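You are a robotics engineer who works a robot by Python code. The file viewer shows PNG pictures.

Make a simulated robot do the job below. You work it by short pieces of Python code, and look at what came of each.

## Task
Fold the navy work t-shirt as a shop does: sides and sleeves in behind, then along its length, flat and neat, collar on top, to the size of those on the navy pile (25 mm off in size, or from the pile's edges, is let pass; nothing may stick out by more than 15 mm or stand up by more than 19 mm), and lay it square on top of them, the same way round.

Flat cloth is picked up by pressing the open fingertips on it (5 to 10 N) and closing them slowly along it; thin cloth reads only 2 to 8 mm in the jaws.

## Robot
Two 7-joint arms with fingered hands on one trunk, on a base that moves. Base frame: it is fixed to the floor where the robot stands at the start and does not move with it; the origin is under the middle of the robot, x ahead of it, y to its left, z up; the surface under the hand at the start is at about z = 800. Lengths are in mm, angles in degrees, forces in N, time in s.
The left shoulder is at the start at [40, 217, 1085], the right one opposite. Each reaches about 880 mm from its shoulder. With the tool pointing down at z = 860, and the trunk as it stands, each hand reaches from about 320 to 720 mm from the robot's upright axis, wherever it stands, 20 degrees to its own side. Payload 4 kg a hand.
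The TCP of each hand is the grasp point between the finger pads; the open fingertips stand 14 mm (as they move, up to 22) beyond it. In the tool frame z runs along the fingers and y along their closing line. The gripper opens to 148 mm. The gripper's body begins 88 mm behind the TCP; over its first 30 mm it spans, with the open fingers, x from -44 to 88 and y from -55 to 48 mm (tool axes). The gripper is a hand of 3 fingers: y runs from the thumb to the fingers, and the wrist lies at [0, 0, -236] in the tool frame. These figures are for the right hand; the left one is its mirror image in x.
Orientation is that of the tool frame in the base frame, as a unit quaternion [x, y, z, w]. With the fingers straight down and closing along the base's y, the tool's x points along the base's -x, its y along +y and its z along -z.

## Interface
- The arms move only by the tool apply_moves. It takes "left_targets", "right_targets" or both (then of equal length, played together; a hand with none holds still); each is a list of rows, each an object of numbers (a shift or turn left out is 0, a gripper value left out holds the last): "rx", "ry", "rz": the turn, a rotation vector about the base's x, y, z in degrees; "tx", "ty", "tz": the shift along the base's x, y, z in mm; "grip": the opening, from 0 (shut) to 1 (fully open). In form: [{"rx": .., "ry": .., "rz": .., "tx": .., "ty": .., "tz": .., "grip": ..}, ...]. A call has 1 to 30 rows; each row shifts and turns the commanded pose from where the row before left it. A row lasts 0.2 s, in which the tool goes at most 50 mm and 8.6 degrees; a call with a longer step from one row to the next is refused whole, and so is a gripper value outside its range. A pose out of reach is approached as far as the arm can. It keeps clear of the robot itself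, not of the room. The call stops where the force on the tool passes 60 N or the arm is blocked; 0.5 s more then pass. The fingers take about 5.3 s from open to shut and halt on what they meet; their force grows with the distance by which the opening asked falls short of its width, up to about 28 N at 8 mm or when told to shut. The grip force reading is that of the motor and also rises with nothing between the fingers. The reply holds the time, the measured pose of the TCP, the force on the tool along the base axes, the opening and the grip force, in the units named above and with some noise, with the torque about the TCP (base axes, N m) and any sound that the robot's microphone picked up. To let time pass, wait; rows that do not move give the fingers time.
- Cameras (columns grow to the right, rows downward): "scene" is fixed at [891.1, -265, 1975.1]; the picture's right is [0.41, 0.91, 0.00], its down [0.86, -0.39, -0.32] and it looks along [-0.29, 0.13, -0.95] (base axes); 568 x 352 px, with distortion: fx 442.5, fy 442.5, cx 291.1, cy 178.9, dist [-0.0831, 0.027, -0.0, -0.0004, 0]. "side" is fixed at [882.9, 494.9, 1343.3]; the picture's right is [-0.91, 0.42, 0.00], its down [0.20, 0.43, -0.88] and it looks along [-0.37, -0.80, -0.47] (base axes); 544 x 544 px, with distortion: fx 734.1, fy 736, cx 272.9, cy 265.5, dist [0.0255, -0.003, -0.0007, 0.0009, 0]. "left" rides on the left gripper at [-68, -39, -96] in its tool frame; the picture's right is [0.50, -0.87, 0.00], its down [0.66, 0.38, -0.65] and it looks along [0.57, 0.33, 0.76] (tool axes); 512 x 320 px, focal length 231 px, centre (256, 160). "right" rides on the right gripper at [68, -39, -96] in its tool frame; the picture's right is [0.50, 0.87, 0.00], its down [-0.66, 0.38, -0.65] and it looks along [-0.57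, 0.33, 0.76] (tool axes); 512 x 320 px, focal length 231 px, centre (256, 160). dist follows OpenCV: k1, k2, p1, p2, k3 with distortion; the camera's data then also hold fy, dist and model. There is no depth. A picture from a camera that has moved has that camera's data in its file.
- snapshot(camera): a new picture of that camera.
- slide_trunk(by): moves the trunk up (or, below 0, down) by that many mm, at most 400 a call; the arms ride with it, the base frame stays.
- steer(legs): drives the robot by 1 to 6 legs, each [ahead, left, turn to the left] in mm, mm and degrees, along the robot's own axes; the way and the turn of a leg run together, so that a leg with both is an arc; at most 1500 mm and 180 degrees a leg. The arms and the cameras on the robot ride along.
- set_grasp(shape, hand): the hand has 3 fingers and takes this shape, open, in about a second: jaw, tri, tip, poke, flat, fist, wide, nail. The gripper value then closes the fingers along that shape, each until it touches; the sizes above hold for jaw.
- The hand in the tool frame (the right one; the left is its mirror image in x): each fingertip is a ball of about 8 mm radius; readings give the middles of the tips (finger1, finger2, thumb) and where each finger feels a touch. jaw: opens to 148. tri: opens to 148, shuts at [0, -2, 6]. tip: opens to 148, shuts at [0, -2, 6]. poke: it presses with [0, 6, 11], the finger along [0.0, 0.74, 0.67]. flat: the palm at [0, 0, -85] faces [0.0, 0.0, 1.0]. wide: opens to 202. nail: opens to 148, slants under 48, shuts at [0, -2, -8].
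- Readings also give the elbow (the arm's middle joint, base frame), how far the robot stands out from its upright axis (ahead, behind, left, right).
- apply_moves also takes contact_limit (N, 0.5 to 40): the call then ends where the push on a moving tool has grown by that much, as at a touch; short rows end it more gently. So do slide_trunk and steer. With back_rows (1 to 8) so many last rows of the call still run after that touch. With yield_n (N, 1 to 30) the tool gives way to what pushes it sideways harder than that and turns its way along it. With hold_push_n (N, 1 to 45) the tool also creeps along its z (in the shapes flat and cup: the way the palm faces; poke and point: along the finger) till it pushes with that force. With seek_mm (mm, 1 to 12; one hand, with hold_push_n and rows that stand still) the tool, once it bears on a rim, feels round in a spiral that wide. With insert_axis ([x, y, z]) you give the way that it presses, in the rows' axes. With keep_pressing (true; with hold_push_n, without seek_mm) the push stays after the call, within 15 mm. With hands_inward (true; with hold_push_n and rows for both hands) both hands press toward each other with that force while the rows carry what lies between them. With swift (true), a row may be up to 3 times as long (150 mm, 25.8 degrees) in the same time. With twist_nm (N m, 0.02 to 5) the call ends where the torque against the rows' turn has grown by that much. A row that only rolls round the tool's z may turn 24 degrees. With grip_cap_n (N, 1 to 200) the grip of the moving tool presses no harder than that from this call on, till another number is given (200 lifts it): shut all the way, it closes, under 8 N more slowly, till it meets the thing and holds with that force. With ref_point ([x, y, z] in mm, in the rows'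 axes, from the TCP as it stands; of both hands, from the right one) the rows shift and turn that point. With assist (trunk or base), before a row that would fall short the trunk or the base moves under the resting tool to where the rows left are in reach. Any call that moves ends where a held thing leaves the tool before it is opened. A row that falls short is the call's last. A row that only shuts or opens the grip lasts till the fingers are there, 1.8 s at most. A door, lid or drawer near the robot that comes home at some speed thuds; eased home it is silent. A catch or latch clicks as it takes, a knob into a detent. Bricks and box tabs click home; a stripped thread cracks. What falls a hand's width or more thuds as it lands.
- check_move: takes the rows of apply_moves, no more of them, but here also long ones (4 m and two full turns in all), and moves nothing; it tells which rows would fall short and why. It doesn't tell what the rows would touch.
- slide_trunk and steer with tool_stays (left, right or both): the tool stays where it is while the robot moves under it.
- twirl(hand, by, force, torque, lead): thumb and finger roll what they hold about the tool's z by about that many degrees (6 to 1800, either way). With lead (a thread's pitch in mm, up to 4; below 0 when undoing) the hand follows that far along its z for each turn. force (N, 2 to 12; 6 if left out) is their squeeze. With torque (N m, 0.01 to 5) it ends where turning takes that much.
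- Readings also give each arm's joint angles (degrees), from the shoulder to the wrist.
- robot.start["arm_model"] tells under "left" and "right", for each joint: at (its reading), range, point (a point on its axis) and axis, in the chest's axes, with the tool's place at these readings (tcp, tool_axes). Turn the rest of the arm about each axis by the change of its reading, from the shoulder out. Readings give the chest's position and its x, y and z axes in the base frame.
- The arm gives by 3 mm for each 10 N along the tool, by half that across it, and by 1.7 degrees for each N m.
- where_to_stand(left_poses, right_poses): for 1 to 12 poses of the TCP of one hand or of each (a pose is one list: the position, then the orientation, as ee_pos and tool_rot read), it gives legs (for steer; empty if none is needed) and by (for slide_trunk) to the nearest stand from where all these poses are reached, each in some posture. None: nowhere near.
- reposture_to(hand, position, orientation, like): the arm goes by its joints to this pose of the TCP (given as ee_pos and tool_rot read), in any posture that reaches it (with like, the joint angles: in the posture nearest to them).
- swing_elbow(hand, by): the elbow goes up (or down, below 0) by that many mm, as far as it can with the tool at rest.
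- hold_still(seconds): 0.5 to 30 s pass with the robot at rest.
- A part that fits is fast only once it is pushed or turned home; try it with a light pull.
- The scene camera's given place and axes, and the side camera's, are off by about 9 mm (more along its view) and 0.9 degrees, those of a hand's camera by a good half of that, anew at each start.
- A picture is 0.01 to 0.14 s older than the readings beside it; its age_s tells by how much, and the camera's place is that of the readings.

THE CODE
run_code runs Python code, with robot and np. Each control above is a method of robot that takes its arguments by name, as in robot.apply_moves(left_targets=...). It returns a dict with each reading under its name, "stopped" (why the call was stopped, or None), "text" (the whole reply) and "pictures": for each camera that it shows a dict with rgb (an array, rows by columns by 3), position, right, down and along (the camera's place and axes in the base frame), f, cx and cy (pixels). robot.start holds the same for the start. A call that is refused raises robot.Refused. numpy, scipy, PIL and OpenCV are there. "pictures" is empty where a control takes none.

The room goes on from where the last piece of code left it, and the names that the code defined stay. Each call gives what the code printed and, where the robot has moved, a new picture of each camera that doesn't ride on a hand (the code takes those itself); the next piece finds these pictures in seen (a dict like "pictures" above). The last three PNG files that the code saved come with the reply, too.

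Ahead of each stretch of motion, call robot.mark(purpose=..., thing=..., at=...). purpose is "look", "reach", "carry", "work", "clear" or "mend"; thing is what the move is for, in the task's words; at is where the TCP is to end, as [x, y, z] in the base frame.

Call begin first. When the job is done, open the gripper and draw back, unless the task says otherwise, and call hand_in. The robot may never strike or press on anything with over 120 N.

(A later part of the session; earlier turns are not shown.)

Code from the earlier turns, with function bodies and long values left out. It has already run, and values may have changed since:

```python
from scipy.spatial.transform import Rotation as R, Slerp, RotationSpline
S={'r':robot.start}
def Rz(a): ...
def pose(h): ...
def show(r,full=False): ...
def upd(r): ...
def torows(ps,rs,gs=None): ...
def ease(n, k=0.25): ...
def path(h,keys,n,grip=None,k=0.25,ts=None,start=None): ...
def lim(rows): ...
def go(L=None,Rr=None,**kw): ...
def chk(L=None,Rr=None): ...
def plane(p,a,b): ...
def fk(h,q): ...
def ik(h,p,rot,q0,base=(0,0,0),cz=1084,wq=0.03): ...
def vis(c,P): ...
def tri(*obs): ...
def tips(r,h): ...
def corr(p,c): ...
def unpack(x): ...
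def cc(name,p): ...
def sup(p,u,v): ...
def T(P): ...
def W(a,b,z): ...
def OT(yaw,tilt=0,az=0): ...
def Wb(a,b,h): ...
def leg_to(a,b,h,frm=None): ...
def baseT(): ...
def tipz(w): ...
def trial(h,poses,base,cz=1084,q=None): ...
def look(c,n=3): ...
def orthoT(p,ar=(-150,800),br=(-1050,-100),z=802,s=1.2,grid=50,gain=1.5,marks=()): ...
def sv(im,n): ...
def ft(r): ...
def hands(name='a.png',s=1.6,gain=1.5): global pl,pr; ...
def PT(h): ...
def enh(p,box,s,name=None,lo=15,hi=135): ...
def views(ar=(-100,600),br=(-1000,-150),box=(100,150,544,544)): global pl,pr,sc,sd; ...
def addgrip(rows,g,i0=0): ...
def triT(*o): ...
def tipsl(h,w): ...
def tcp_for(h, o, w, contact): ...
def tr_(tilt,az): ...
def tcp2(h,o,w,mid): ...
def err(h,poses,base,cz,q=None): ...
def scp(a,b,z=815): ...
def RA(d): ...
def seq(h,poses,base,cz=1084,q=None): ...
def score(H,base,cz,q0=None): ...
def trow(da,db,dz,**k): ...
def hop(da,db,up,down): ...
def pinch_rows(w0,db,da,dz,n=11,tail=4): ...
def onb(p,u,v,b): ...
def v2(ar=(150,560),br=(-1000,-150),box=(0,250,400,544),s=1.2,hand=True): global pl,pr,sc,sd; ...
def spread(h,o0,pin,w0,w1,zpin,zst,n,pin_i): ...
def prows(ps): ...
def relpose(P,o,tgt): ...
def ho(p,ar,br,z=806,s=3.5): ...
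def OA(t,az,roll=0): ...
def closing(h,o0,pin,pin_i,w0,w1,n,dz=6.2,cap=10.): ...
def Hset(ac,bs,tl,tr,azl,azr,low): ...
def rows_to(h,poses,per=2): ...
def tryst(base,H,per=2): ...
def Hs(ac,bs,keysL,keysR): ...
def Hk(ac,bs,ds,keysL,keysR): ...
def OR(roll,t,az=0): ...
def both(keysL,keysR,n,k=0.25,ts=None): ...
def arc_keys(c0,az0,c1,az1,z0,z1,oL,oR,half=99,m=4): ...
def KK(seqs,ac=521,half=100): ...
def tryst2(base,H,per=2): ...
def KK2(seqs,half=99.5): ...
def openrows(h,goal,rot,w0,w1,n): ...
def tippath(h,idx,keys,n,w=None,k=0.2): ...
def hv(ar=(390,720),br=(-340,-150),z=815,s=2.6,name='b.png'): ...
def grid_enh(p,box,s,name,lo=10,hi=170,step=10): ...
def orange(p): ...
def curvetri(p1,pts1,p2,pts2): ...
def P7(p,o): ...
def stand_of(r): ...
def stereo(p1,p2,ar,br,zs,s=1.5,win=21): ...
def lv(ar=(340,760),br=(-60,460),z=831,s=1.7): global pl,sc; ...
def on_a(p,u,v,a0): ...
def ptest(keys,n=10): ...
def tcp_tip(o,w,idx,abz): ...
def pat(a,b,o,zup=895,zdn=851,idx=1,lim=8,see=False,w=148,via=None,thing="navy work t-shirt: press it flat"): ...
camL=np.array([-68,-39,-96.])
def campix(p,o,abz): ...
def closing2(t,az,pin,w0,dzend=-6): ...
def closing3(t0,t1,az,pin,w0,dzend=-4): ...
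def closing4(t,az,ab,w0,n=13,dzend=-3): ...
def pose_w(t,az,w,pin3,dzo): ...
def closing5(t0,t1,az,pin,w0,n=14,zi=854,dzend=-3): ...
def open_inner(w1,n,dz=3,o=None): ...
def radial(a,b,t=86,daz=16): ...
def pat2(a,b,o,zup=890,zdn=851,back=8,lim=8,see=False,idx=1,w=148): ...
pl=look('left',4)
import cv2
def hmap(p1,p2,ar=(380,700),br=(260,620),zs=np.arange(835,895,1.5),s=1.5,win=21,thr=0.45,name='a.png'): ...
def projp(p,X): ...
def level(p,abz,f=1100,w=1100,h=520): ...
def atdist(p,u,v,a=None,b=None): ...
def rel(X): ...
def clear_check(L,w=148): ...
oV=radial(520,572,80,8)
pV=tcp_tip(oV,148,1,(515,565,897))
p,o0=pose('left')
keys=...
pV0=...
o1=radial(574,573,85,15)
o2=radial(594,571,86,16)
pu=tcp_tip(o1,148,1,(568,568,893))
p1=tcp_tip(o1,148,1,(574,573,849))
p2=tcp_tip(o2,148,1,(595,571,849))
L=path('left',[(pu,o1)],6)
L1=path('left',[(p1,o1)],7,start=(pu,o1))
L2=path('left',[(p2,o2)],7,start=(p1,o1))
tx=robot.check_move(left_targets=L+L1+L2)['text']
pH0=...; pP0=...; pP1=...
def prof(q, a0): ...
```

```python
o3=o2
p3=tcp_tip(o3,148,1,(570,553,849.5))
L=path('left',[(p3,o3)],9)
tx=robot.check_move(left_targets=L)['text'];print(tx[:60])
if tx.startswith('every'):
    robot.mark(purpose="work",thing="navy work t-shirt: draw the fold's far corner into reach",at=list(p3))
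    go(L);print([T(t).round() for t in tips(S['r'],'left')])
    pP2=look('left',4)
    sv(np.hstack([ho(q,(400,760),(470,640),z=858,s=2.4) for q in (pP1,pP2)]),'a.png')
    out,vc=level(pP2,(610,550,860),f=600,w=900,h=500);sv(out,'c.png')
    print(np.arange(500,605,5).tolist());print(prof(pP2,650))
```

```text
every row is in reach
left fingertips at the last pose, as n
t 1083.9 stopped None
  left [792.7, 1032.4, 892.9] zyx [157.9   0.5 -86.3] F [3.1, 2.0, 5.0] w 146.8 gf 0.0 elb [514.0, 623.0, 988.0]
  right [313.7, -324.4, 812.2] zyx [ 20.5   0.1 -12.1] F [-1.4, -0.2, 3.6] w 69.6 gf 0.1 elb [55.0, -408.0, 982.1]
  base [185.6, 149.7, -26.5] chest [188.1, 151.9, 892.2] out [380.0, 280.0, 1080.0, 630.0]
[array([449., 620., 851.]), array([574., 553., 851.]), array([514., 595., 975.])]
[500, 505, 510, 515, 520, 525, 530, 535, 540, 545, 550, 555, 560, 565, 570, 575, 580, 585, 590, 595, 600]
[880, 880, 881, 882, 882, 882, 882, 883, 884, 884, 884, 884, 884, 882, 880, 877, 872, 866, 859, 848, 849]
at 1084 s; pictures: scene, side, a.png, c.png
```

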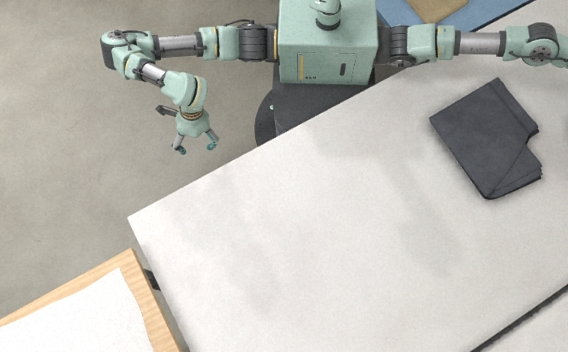

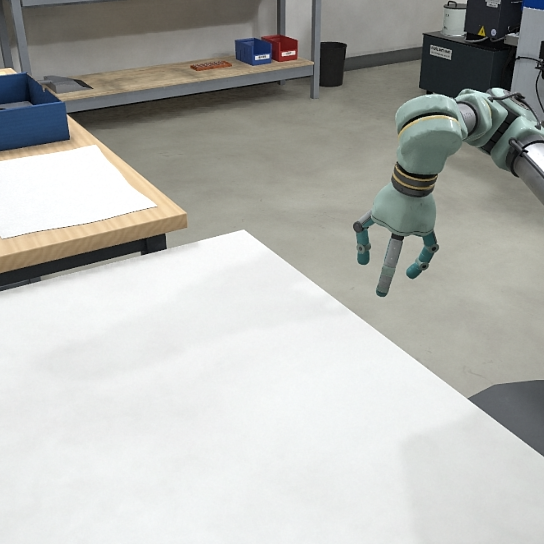

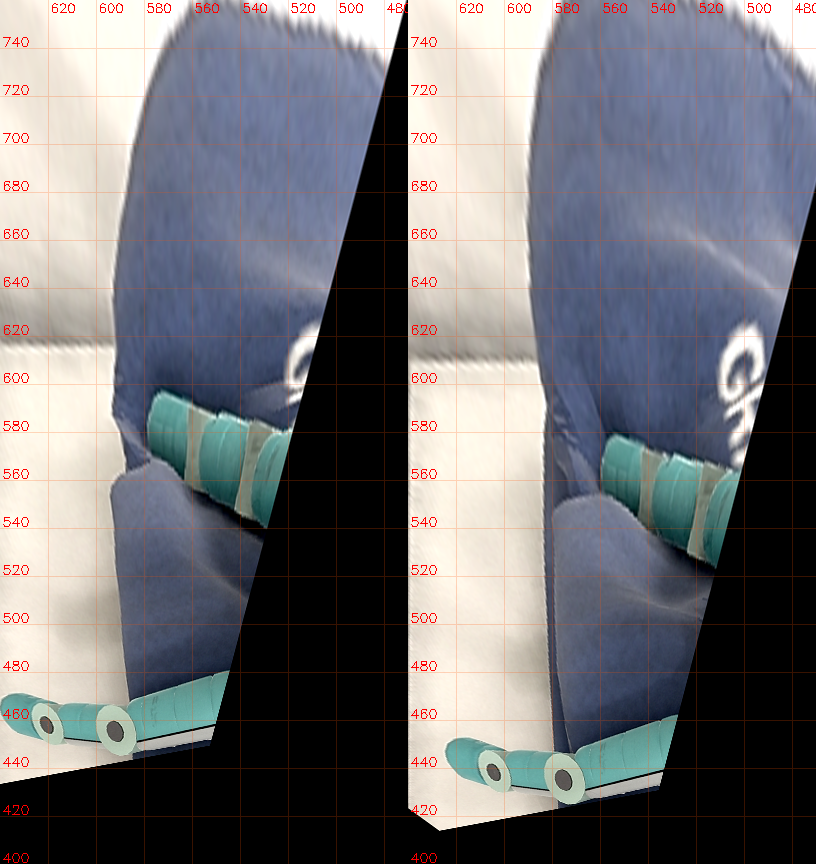

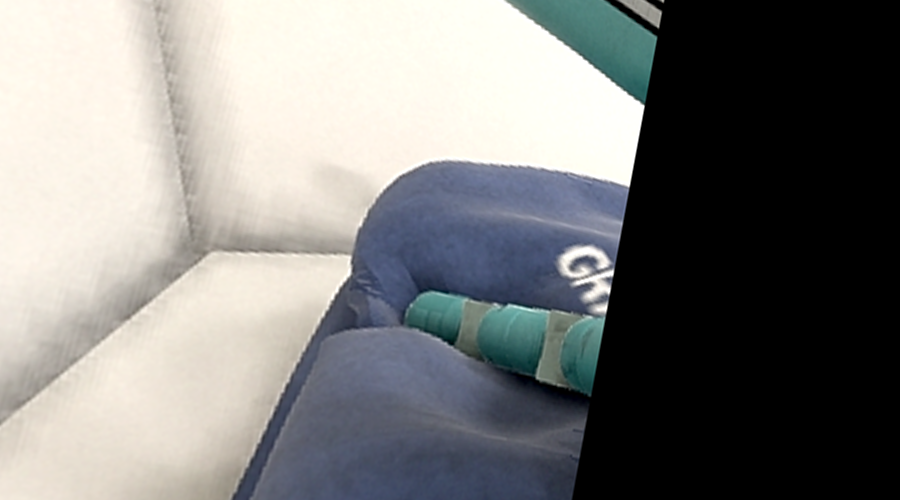

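```python
o4=radial(590,571,85,14)
k1=tcp_tip(o4,148,1,(570,574,849.5));k2=tcp_tip(o4,148,1,(545,576,849.5));k3=tcp_tip(o4,148,1,(527,576,849.5))
L=path('left',[(k1,o4),(k2,o4),(k3,o4)],14)
tx=robot.check_move(left_targets=L)['text'];print(tx[:60])
if tx.startswith('every'):
    robot.mark(purpose="work",thing="navy work t-shirt: draw the fold's far corner into reach",at=list(k3))
    go(L);print([T(t).round() for t in tips(S['r'],'left')])
    pP3=look('left',4)
    sv(np.hstack([ho(q,(380,760),(470,640),z=858,s=2.4) for q in (pP0,pP3)]),'a.png')
    out,vc=level(pP3,(590,570,860),f=600,w=900,h=500);sv(out,'c.png')
    print(np.arange(500,605,5).tolist());print(prof(pP3,615))
    grid_enh(pP3,(0,0,512,320),2,'b.png',hi=170,step=20)
```

```text
every row is in reach
left fingertips at the last pose, as n
t 1087.3 stopped None
  left [746.9, 1051.7, 891.9] zyx [156.2   0.2 -85.2] F [4.0, 2.1, 7.0] w 147.2 gf 0.0 elb [488.0, 631.0, 1010.0]
  right [313.6, -324.6, 812.1] zyx [ 20.5   0.1 -12. ] F [-1.4, -0.4, 3.6] w 69.6 gf 0.1 elb [55.0, -408.0, 982.1]
  base [185.7, 149.7, -26.5] chest [188.0, 151.7, 891.6] out [380.0, 280.0, 1080.0, 630.0]
[array([405., 646., 850.]), array([529., 576., 851.]), array([472., 620., 973.])]
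[500, 505, 510, 515, 520, 525, 530, 535, 540, 545, 550, 555, 560, 565, 570, 575, 580, 585, 590, 595, 600]
[877, 878, 880, 880, 882, 882, 882, 884, 884, 884, 884, 884, 884, 885, 885, 885, 884, 883, 880, 876, 872]
at 1087 s; pictures: scene, side, a.png, c.png, b.png
```

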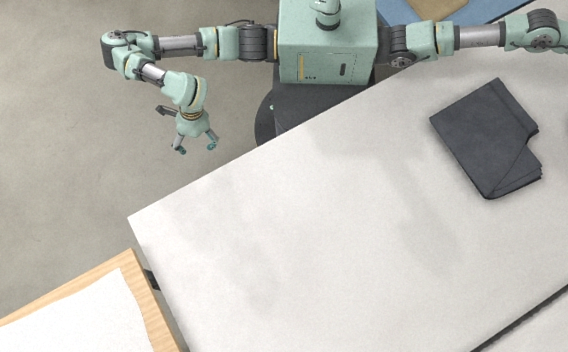

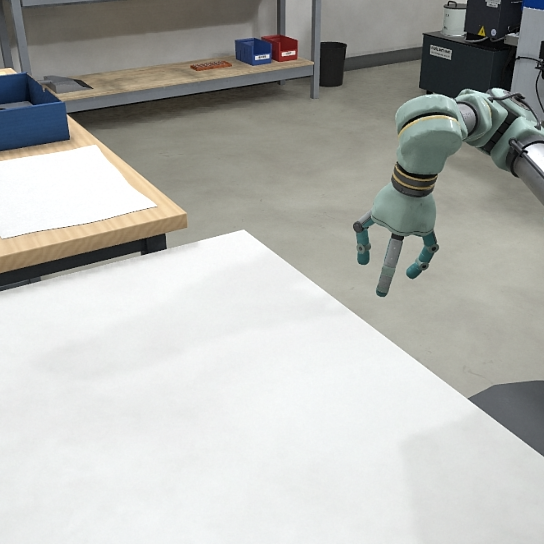

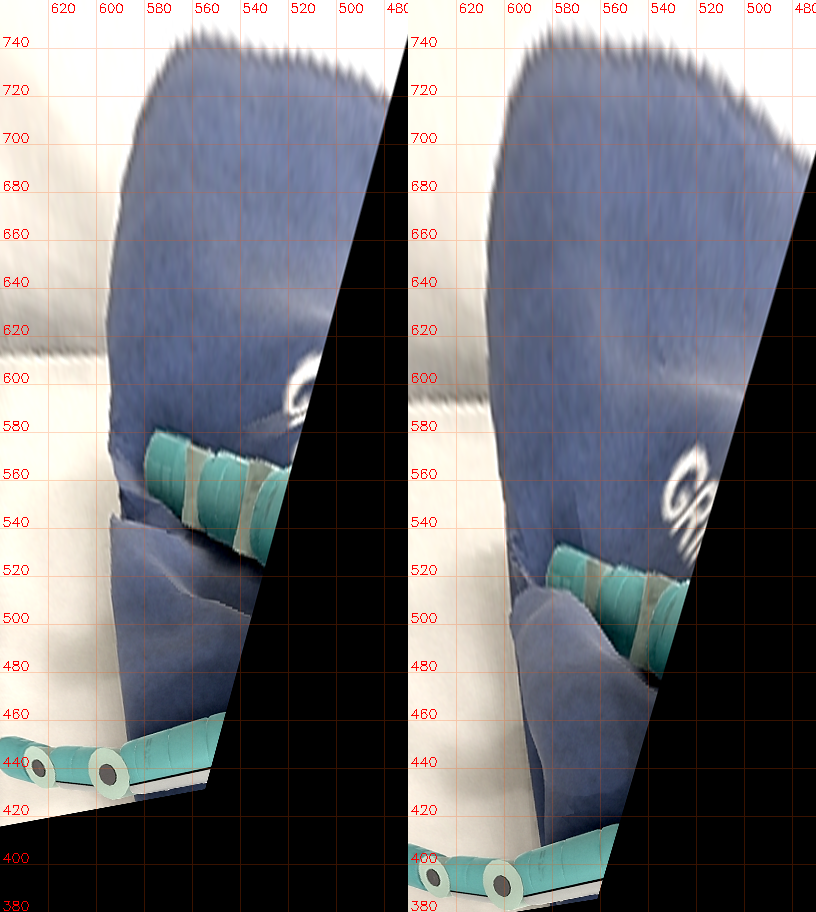

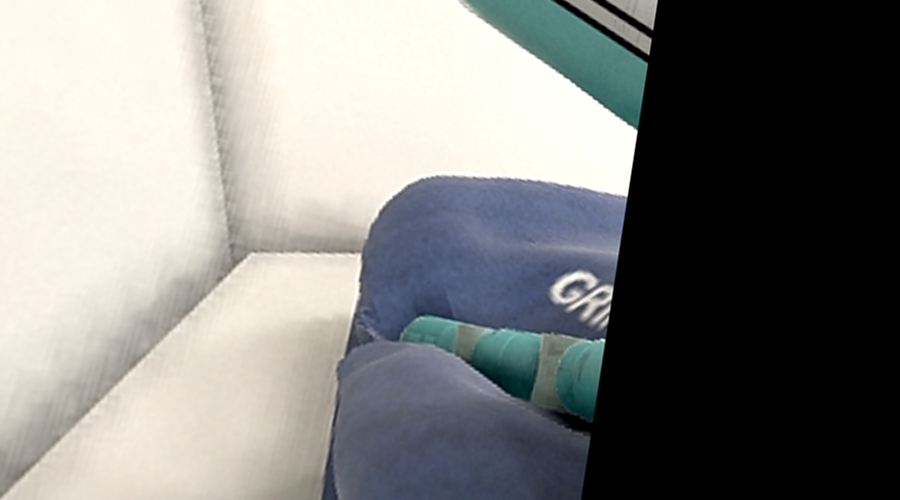

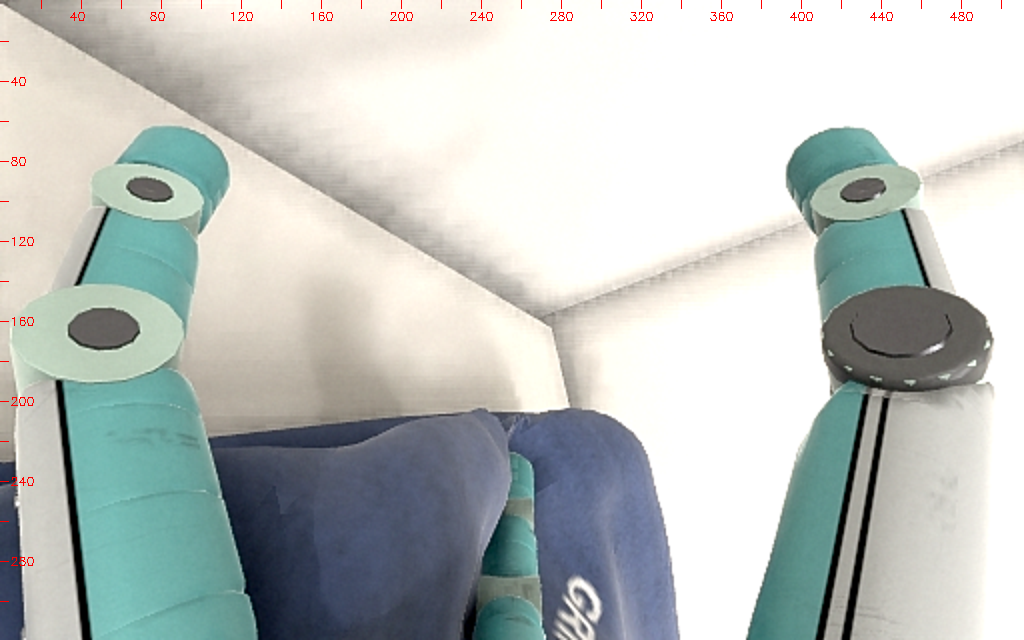

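```python
p,o0=pose('left')
oL=OA(62,52);pL=W(470,560,975)
L=path('left',[(p+np.array([0,0,38.]),o0),(pL,oL)],9)
tx=robot.check_move(left_targets=L)['text'];print(tx[:100])
for pt in [(615,606,860),(360,560,850),(660,400,860)]: print(campix(pL,oL,pt))
if tx.startswith('every'):
    robot.mark(purpose="reach",thing="navy work t-shirt: far corner of the fold",at=list(pL))
    go(L);lv((320,740),(380,680),z=860,s=2.4);pE0=pl;print(T(pl['position']))
```

```text
every row is in reach
left fingertips at the last pose, as now bent (base frame): [[688.0, 1032.0, 9
[260. 133.]
[-62. 150.]
[278. 278.]
t 1089.7 stopped None
  left [755.7, 1004.1, 970.5] zyx [146.8  -1.1 -61.8] F [1.8, 1.0, 0.2] w 146.8 gf 0.0 elb [526.0, 576.0, 1068.0]
  right [313.8, -324.1, 812.4] zyx [ 20.5   0.1 -12.1] F [-1.3, 0.3, 3.8] w 69.6 gf 0.1 elb [55.0, -408.0, 983.0]
  base [185.7, 149.7, -26.5] chest [188.2, 152.3, 893.0] out [380.0, 280.0, 1070.0, 630.0]
[ 375.75676818  554.31289075 1051.73038844]
at 1090 s; pictures: scene, side, b.png, a.png, c.png
```

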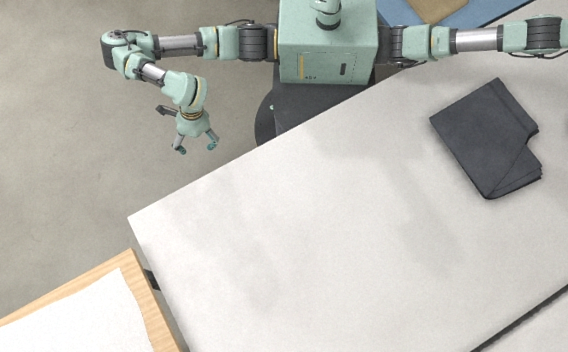

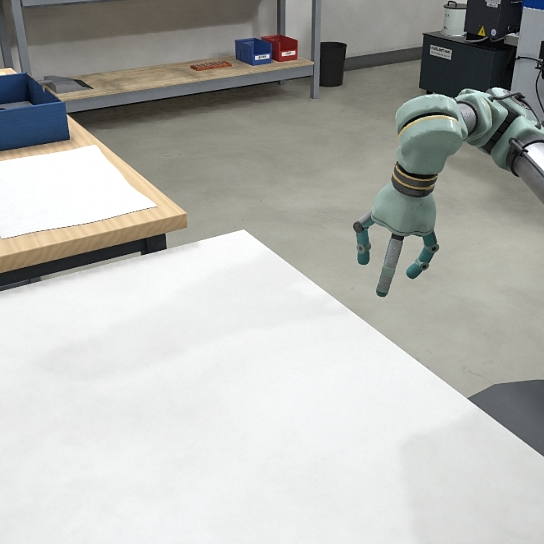

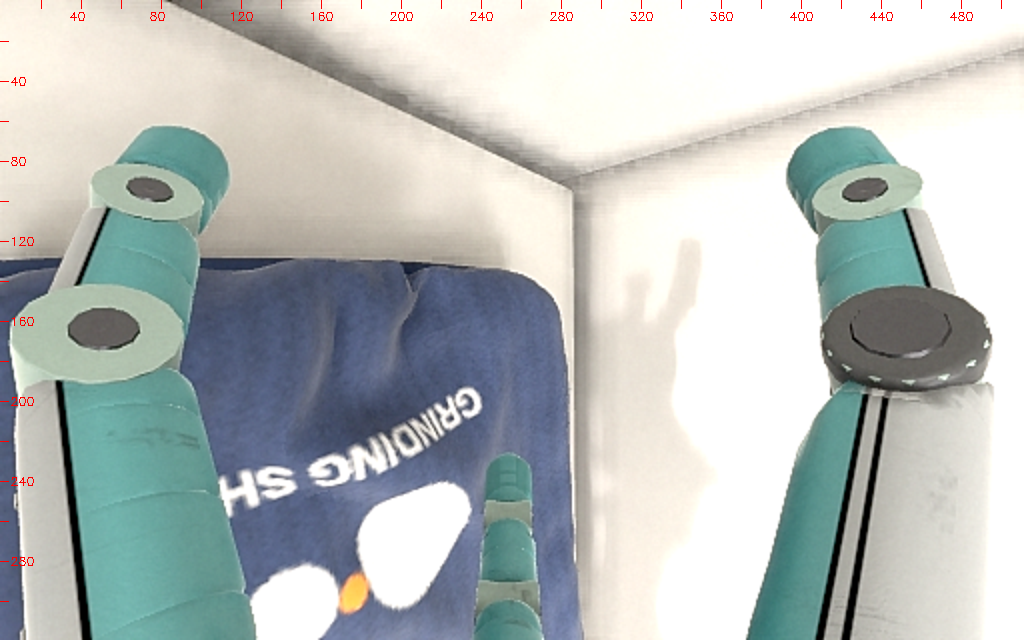

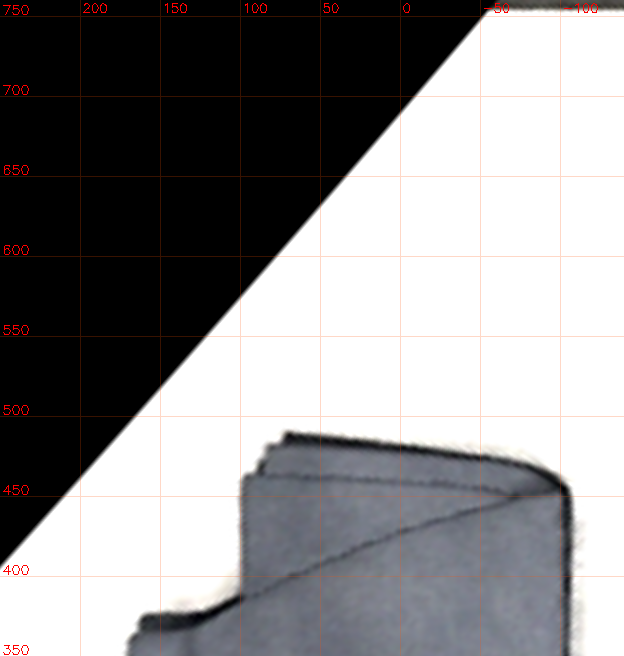

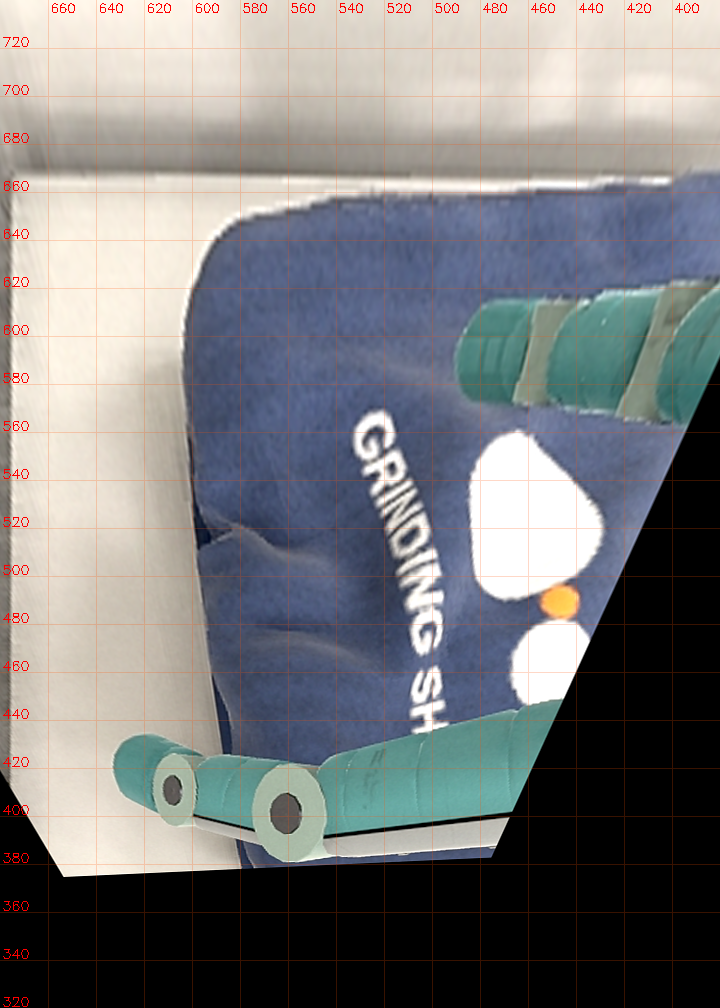

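```python
o5=radial(588,579,86,16)
ok=pat2(588,579,o5,zup=900,zdn=849,back=6,see=True)
if ok is not None:
    pH1=ok;pP4=look('left',4)
    out,vc=level(pH1,(600,575,860),f=600,w=900,h=500);sv(out,'a.png')
    out,vc=level(pP4,(600,575,860),f=600,w=900,h=500);sv(out,'c.png')
    print(np.arange(500,605,5).tolist());print(prof(pH1,619));print(prof(pP4,619),S['r']['time_s'])
```

```text
left hand would fall short: row 7, 11 (row 7: joint 7 at its end (1 is at the shoulder); short by 5.0 mm and 2.0 degrees
at 1090 s; pictures: scene, side
```

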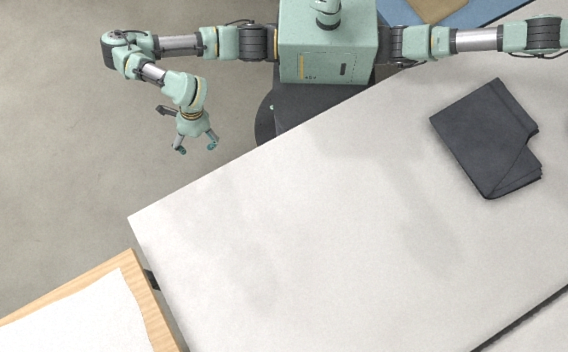

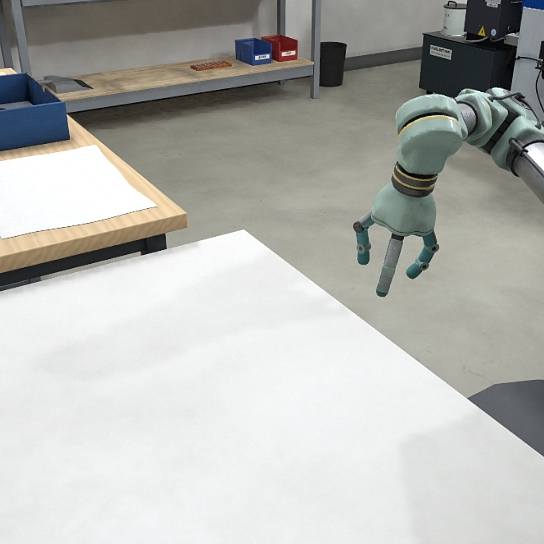

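```python
print(S['r']['left_joint angles'])
def farplan(a,b,zup=900,zdn=849,back=8,t=86,daz=16,mid=None,n=10,roll=0):
    o=radial(a,b,t,daz)*R.from_euler('z',roll,degrees=True);u=np.array([a+28,b+75.]);u/=np.linalg.norm(u)
    pu=tcp_tip(o,148,1,(a-back*u[0],b-back*u[1],zup));pp=tcp_tip(o,148,1,(a,b,zdn))
    keys=[]
    if mid: keys.append((tcp_tip(radial(a,b,mid[2],daz),148,1,(a-mid[0]*u[0],b-mid[0]*u[1],mid[1])),radial(a,b,mid[2],daz)))
    keys.append((pu,o))
    L=path('left',keys,n);L2=path('left',[(pp,o)],7,start=(pu,o))
    return L,L2,pp,o,robot.check_move(left_targets=L+L2)['text']
for kw in [dict(),dict(mid=(40,915,80)),dict(mid=(30,910,84)),dict(mid=(40,915,80),back=12),dict(mid=(40,915,80),n=14),dict(mid=(40,915,80),t=85,daz=15),dict(mid=(40,915,80),t=87,daz=14)]:
    L,L2,pp,o,tx=farplan(588,578,**kw);print(kw,tx[:200].split('\n')[0])
```

```text
[-24.6, 125.8, -95.9, 39.9, -120.9, -32.9, 162.9]
{} left hand would fall short: row 10, 15 (row 10: joint 1, 7 at its end (1 is at the shoulder); short by 5.0 mm and 1.0 degrees; another posture of the arm reaches the last pose; with assist the robot l
{'mid': (40, 915, 80)} left hand would fall short: row 10, 16 (row 10: joint 1, 7 at its end (1 is at the shoulder); short by 7.0 mm and 1.0 degrees; another posture of the arm reaches the last pose; with assist the robot l
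{'mid': (30, 910, 84)} every row is in reach
{'mid': (40, 915, 80), 'back': 12} left hand would fall short: row 12, 15 (row 12: joint 1, 7 at its end (1 is at the shoulder); short by 9.0 mm and 0.0 degrees; another posture of the arm reaches the last pose; with assist the robot l
{'mid': (40, 915, 80), 'n': 14} left hand would fall short: row 14, 19 (row 14: joint 1, 7 at its end (1 is at the shoulder); short by 6.0 mm and 1.0 degrees; another posture of the arm reaches the last pose; with assist the robot l
{'mid': (40, 915, 80), 't': 85, 'daz': 15} left hand would fall short: row 10, 16 (row 10: joint 1, 7 at its end (1 is at the shoulder); short by 7.0 mm and 1.0 degrees; no clear posture reaches the last pose from here; it does with the base 7
{'mid': (40, 915, 80), 't': 87, 'daz': 14} every row is in reach
at 1090 s; pictures: scene, side
```

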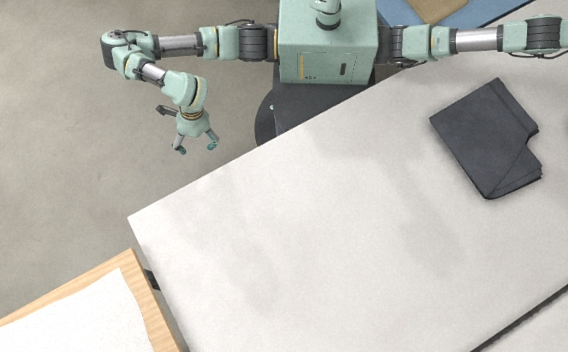

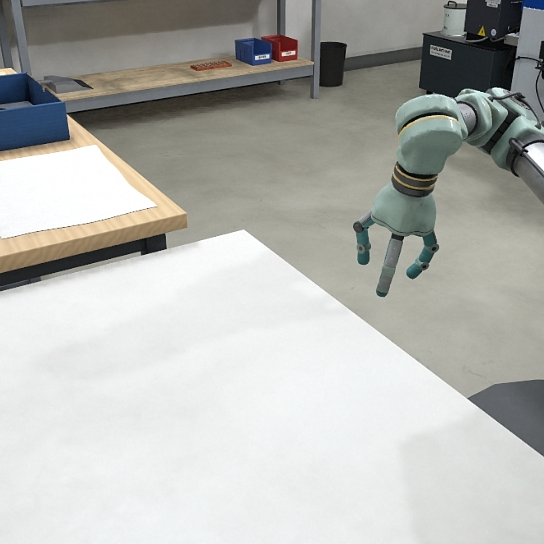

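```python
L,L2,pp,o,tx=farplan(588,578,mid=(30,910,84),t=87,daz=15)
if not tx.startswith('every'): L,L2,pp,o,tx=farplan(588,578,mid=(30,910,84))
print(tx[:40])
if tx.startswith('every'):
    robot.mark(purpose="work",thing="navy work t-shirt: crease the far corner of the fold",at=list(pp))
    go(L);pH1=look('left',4);print(S['r']['left_joint angles'])
    go(path('left',[(pp,o)],7),contact_limit=8);print([T(t).round() for t in tips(S['r'],'left')])
    pP4=look('left',4)
    out,vc=level(pH1,(600,575,860),f=600,w=900,h=500);sv(out,'a.png')
    out,vc=level(pP4,(600,575,860),f=600,w=900,h=500);sv(out,'c.png')
    print(np.arange(500,605,5).tolist());print(prof(pH1,619));print(prof(pP4,619),S['r']['time_s'])
```

```text
every row is in reach
left fingertips at
t 1092.3 stopped None
  left [800.2, 1051.1, 941.2] zyx [157.2   0.  -87. ] F [-0.4, 0.5, 0.6] w 146.8 gf 0.0 elb [548.0, 605.0, 968.0]
  right [313.8, -324.2, 812.3] zyx [ 20.5   0.1 -12.1] F [-1.2, -0.5, 3.9] w 69.6 gf 0.1 elb [55.0, -408.0, 982.0]
  base [185.6, 149.7, -26.5] chest [188.3, 152.3, 893.1] out [380.0, 280.0, 1100.0, 630.0]
[-41.9, 111.8, -66.2, 25.8, -101.7, 12.8, 116.1]
t 1095.1 stopped None
  left [805.4, 1055.7, 893.6] zyx [156.8   0.8 -87. ] F [-2.0, -1.2, 6.8] w 147.2 gf 0.1 elb [542.0, 618.0, 907.0]
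  right [313.2, -325.1, 811.9] zyx [ 20.5  -0.  -12. ] F [-1.1, -0.2, 3.5] w 69.6 gf 0.0 elb [55.0, -408.0, 982.0]
  base [185.6, 149.7, -26.5] chest [187.4, 151.2, 891.4] out [380.0, 280.0, 1100.0, 630.0]
[array([464., 645., 852.]), array([589., 577., 858.]), array([528., 616., 976.])]
[500, 505, 510, 515, 520, 525, 530, 535, 540, 545, 550, 555, 560, 565, 570, 575, 580, 585, 590, 595, 600]
[0, 0, 883, 884, 884, 884, 884, 886, 886, 884, 886, 887, 887, 888, 890, 890, 889, 884, 882, 883, 883]
[0, 0, 876, 876, 876, 876, 876, 875, 874, 874, 873, 872, 870, 868, 866, 865, 864, 862, 860, 858, 860] 1095.1
at 1095 s; pictures: scene, side, a.png, c.png
```

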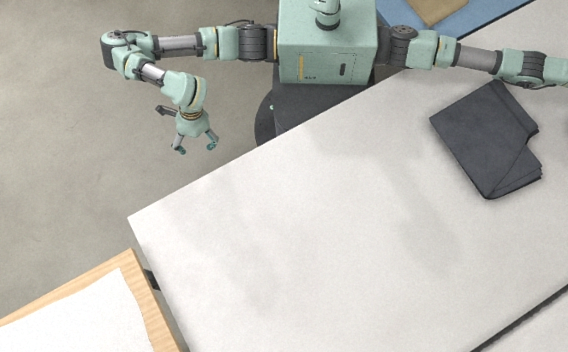

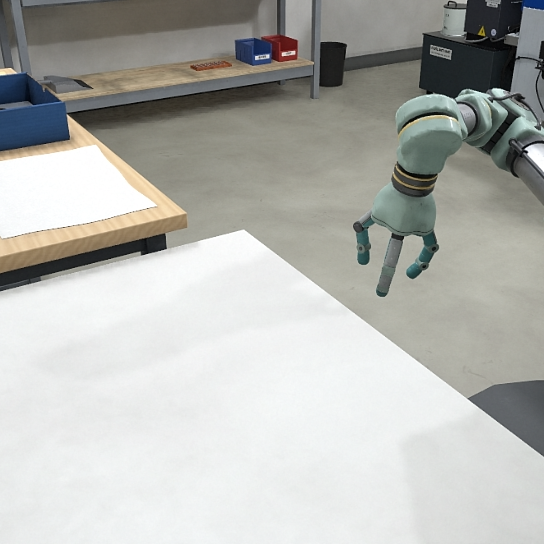

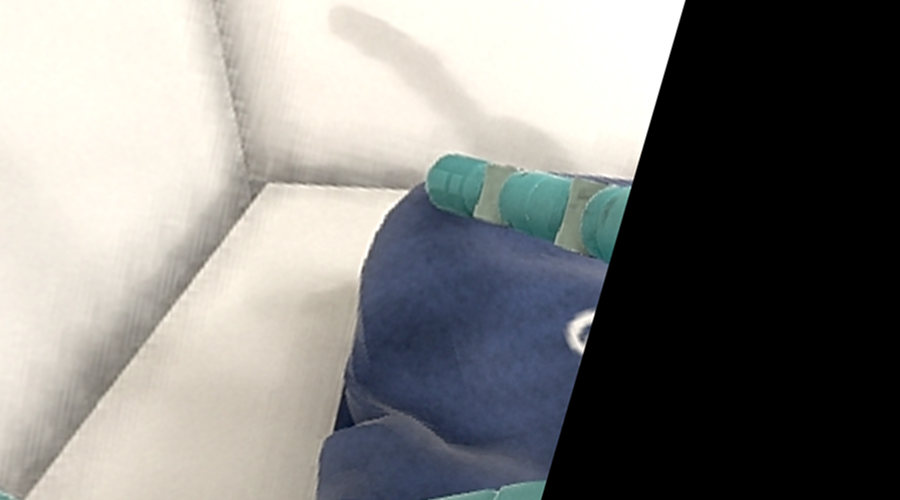

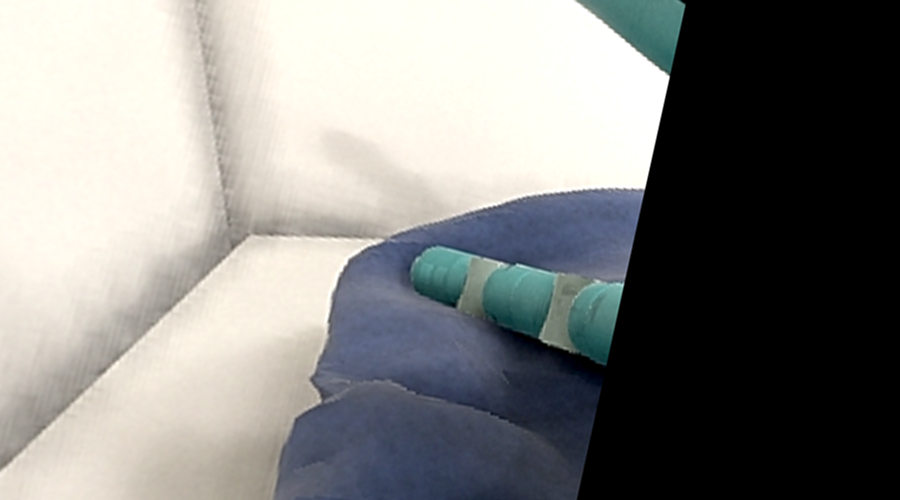

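```python
r=upd(robot.hold_still(seconds=3));print(r['left_contact_force'])
pP5=look('left',4);sv(ho(pP5,(480,740),(470,660),z=858,s=3),'b.png')
a,b=612,548;o=radial(a,b,86,15);u=np.array([a+28,b+75.]);u/=np.linalg.norm(u)
p,o0=pose('left')
pu=tcp_tip(o,148,1,(a-22*u[0],b-22*u[1],905));pp=tcp_tip(o,148,1,(a,b,850))
L=path('left',[(p+W(-5,-5,32)-W(0,0,0),o0),(pu,o)],8);L2=path('left',[(pp,o)],8,start=(pu,o))
tx=robot.check_move(left_targets=L+L2)['text'];print(tx[:150])
if tx.startswith('every'):
    robot.mark(purpose="work",thing="navy work t-shirt: press the far edge flat",at=list(pp))
    go(L);pH2=look('left',4)
    out,vc=level(pH2,(600,575,860),f=600,w=900,h=500);sv(out,'a.png')
    sv(ho(pH2,(480,740),(470,660),z=858,s=3),'c.png')
    print(np.arange(500,605,5).tolist());print(prof(pH2,621))
```

```text
[-1.1, 1.5, 10.7]
every row is in reach
left fingertips at the last pose, as now bent (base frame): [[771.0, 1068.0, 845.0], [899.0, 1008.0, 842.0], [841.0, 1046.0, 966
t 1100.2 stopped None
  left [820.0, 1019.0, 939.8] zyx [154.8  -1.2 -85.7] F [0.5, 0.4, -0.1] w 147.2 gf 0.1 elb [559.0, 581.0, 1006.0]
  right [313.9, -324.1, 812.4] zyx [ 20.5   0.1 -12.1] F [-1.4, 0.2, 3.1] w 69.6 gf 0.0 elb [55.0, -407.9, 983.0]
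  base [185.6, 149.7, -26.5] chest [188.4, 152.2, 893.0] out [380.0, 280.0, 1080.0, 630.0]
[500, 505, 510, 515, 520, 525, 530, 535, 540, 545, 550, 555, 560, 565, 570, 575, 580, 585, 590, 595, 600]
[888, 886, 886, 888, 888, 890, 891, 892, 892, 887, 887, 886, 886, 886, 885, 885, 886, 886, 886, 886, 886]
at 1100 s; pictures: scene, side, b.png, a.png, c.png
```

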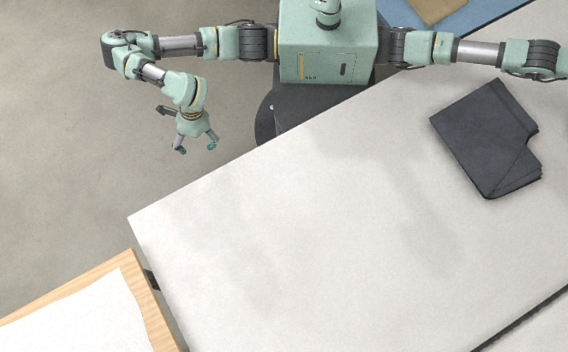

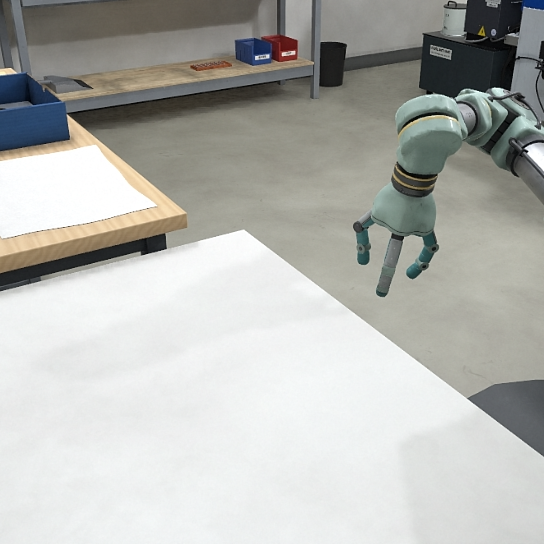

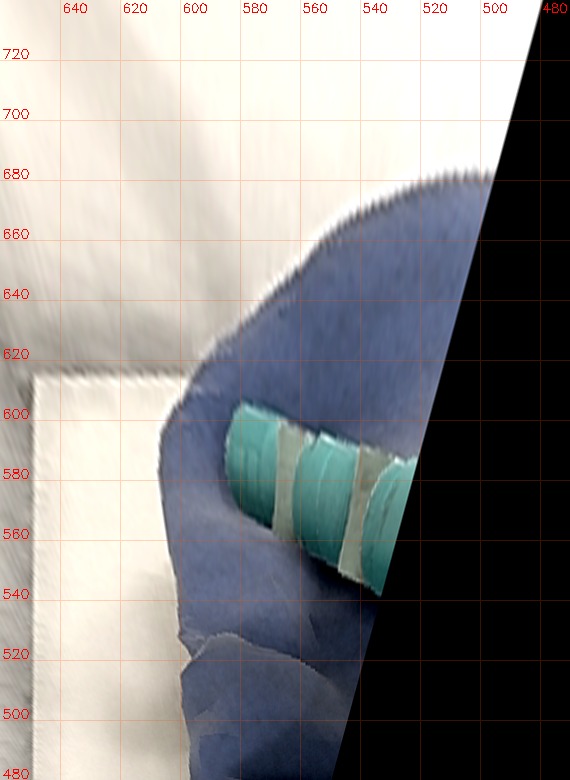

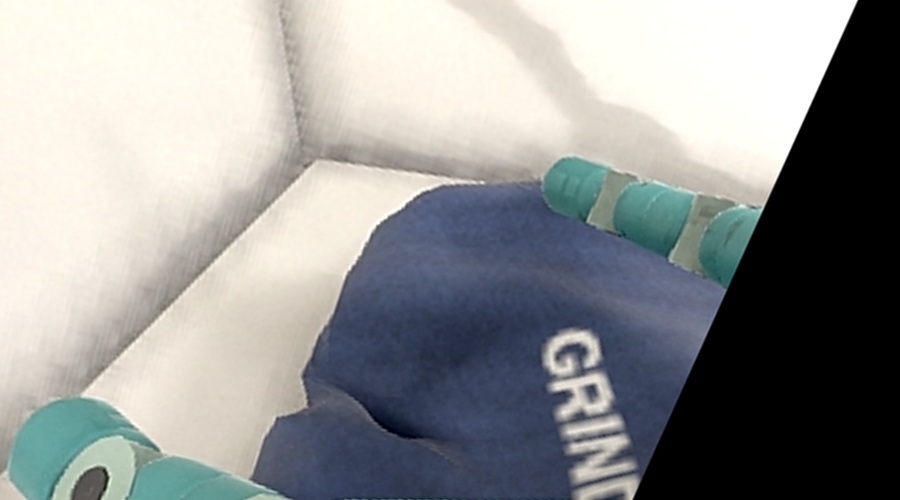

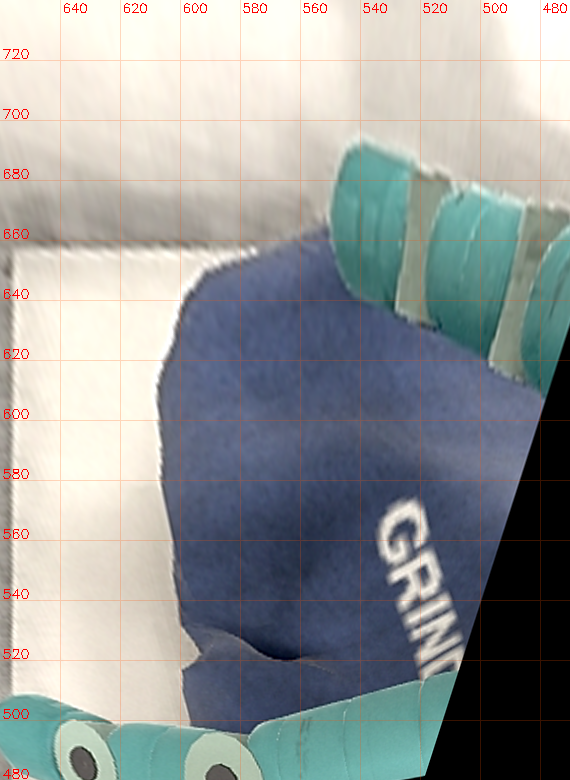

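```python
go(path('left',[(pp,o)],8),contact_limit=10);print([T(t).round() for t in tips(S['r'],'left')])
pP6=look('left',4);out,vc=level(pP6,(600,575,860),f=600,w=900,h=500);sv(out,'a.png')
print(np.arange(500,605,5).tolist());print(prof(pP6,621))
sv(ho(pP6,(480,740),(470,660),z=858,s=3),'c.png')
```

```text
t 1103.1 stopped None
  left [833.2, 1031.5, 895.0] zyx [154.5   0.3 -85.6] F [-2.1, -1.8, 5.1] w 147.2 gf 0.0 elb [559.0, 601.0, 938.0]
  right [313.3, -324.9, 811.9] zyx [ 20.5   0.1 -12. ] F [-1.4, 0.0, 3.4] w 69.6 gf 0.1 elb [55.0, -408.0, 982.0]
  base [185.6, 149.7, -26.5] chest [187.6, 151.4, 892.1] out [380.0, 280.0, 1100.0, 630.0]
[array([490., 620., 853.]), array([612., 546., 858.]), array([555., 591., 977.])]
[500, 505, 510, 515, 520, 525, 530, 535, 540, 545, 550, 555, 560, 565, 570, 575, 580, 585, 590, 595, 600]
[876, 876, 876, 875, 874, 874, 873, 872, 870, 870, 871, 866, 866, 867, 868, 870, 870, 870, 868, 866, 866]
at 1103 s; pictures: scene, side, a.png, c.png
```

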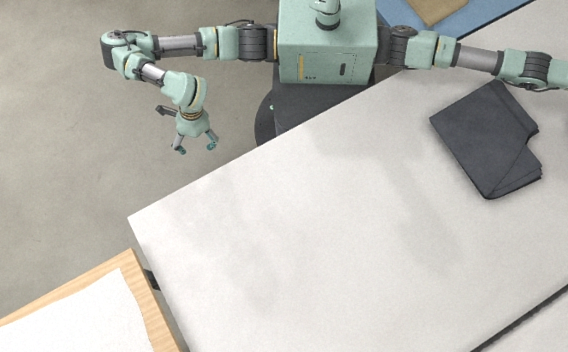

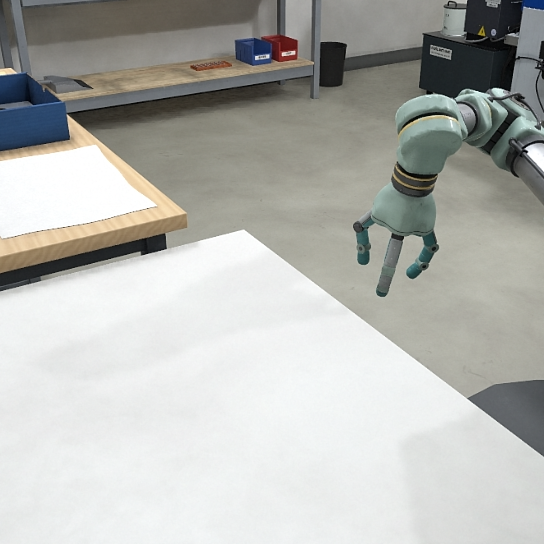

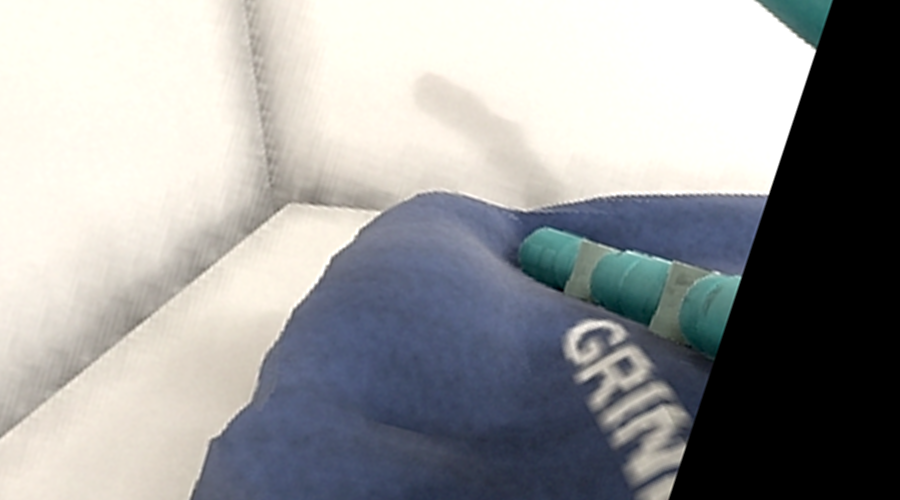

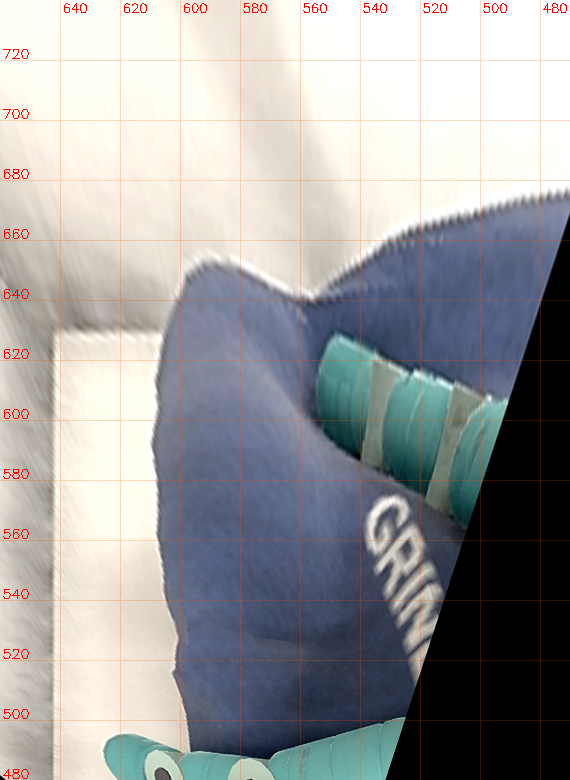

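```python
p,o0=pose('left')
k=tcp_tip(o,148,1,(588,545,852))
L=path('left',[(k,o)],7)
tx=robot.check_move(left_targets=L)['text'];print(tx[:40])
if tx.startswith('every'):
    robot.mark(purpose="work",thing="navy work t-shirt: draw the fold's far corner into reach",at=list(k))
    go(L);print([T(t).round() for t in tips(S['r'],'left')])
    pP7=look('left',4);sv(ho(pP7,(440,740),(470,660),z=858,s=3),'b.png')
    p,o0=pose('left');o6=radial(572,594,86,15)
    pu=tcp_tip(o6,148,1,(545,562,905))
    L=path('left',[(p+W(-2,-2,34)-W(0,0,0),o0),(pu,o6)],9)
    tx=robot.check_move(left_targets=L)['text'];print(tx[:100])
    if tx.startswith('every'):
        robot.mark(purpose="reach",thing="navy work t-shirt: end of the fold at its far corner",at=list(pu))
        go(L);pH3=look('left',4);print(T(pH3['position']))
        out,vc=level(pH3,(590,575,860),f=600,w=900,h=500);sv(out,'a.png')
        sv(ho(pH3,(400,700),(470,660),z=858,s=3),'c.png')
```

```text
every row is in reach
left fingertips at
t 1105.3 stopped None
  left [811.6, 1027.7, 895.5] zyx [155.2   0.7 -86.9] F [3.7, -0.1, 6.3] w 147.8 gf 0.0 elb [549.0, 599.0, 981.9]
  right [313.6, -324.8, 812.0] zyx [ 20.5   0.1 -12. ] F [-1.1, -0.9, 3.7] w 69.6 gf 0.0 elb [55.0, -408.0, 982.0]
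  base [185.7, 149.7, -26.5] chest [188.2, 151.4, 892.5] out [380.0, 280.0, 1080.0, 630.0]
[array([469., 618., 855.]), array([591., 545., 854.]), array([532., 588., 977.])]
every row is in reach
left fingertips at the last pose, as now bent (base frame): [[696.0, 1066.0, 9
t 1108.5 stopped None
  left [762.2, 1037.7, 940.5] zyx [158.3  -1.2 -85.4] F [0.5, -0.5, 0.0] w 147.5 gf 0.1 elb [528.0, 593.0, 1036.0]
  right [313.8, -324.1, 812.3] zyx [ 20.5   0.1 -12.1] F [-1.0, -0.2, 3.4] w 69.6 gf 0.1 elb [55.0, -408.0, 982.0]
  base [185.7, 149.7, -26.5] chest [188.2, 152.3, 892.5] out [380.0, 280.0, 1070.0, 630.0]
[376.01397167 544.79009681 989.58598872]
at 1108 s; pictures: scene, side, b.png, a.png, c.png
```

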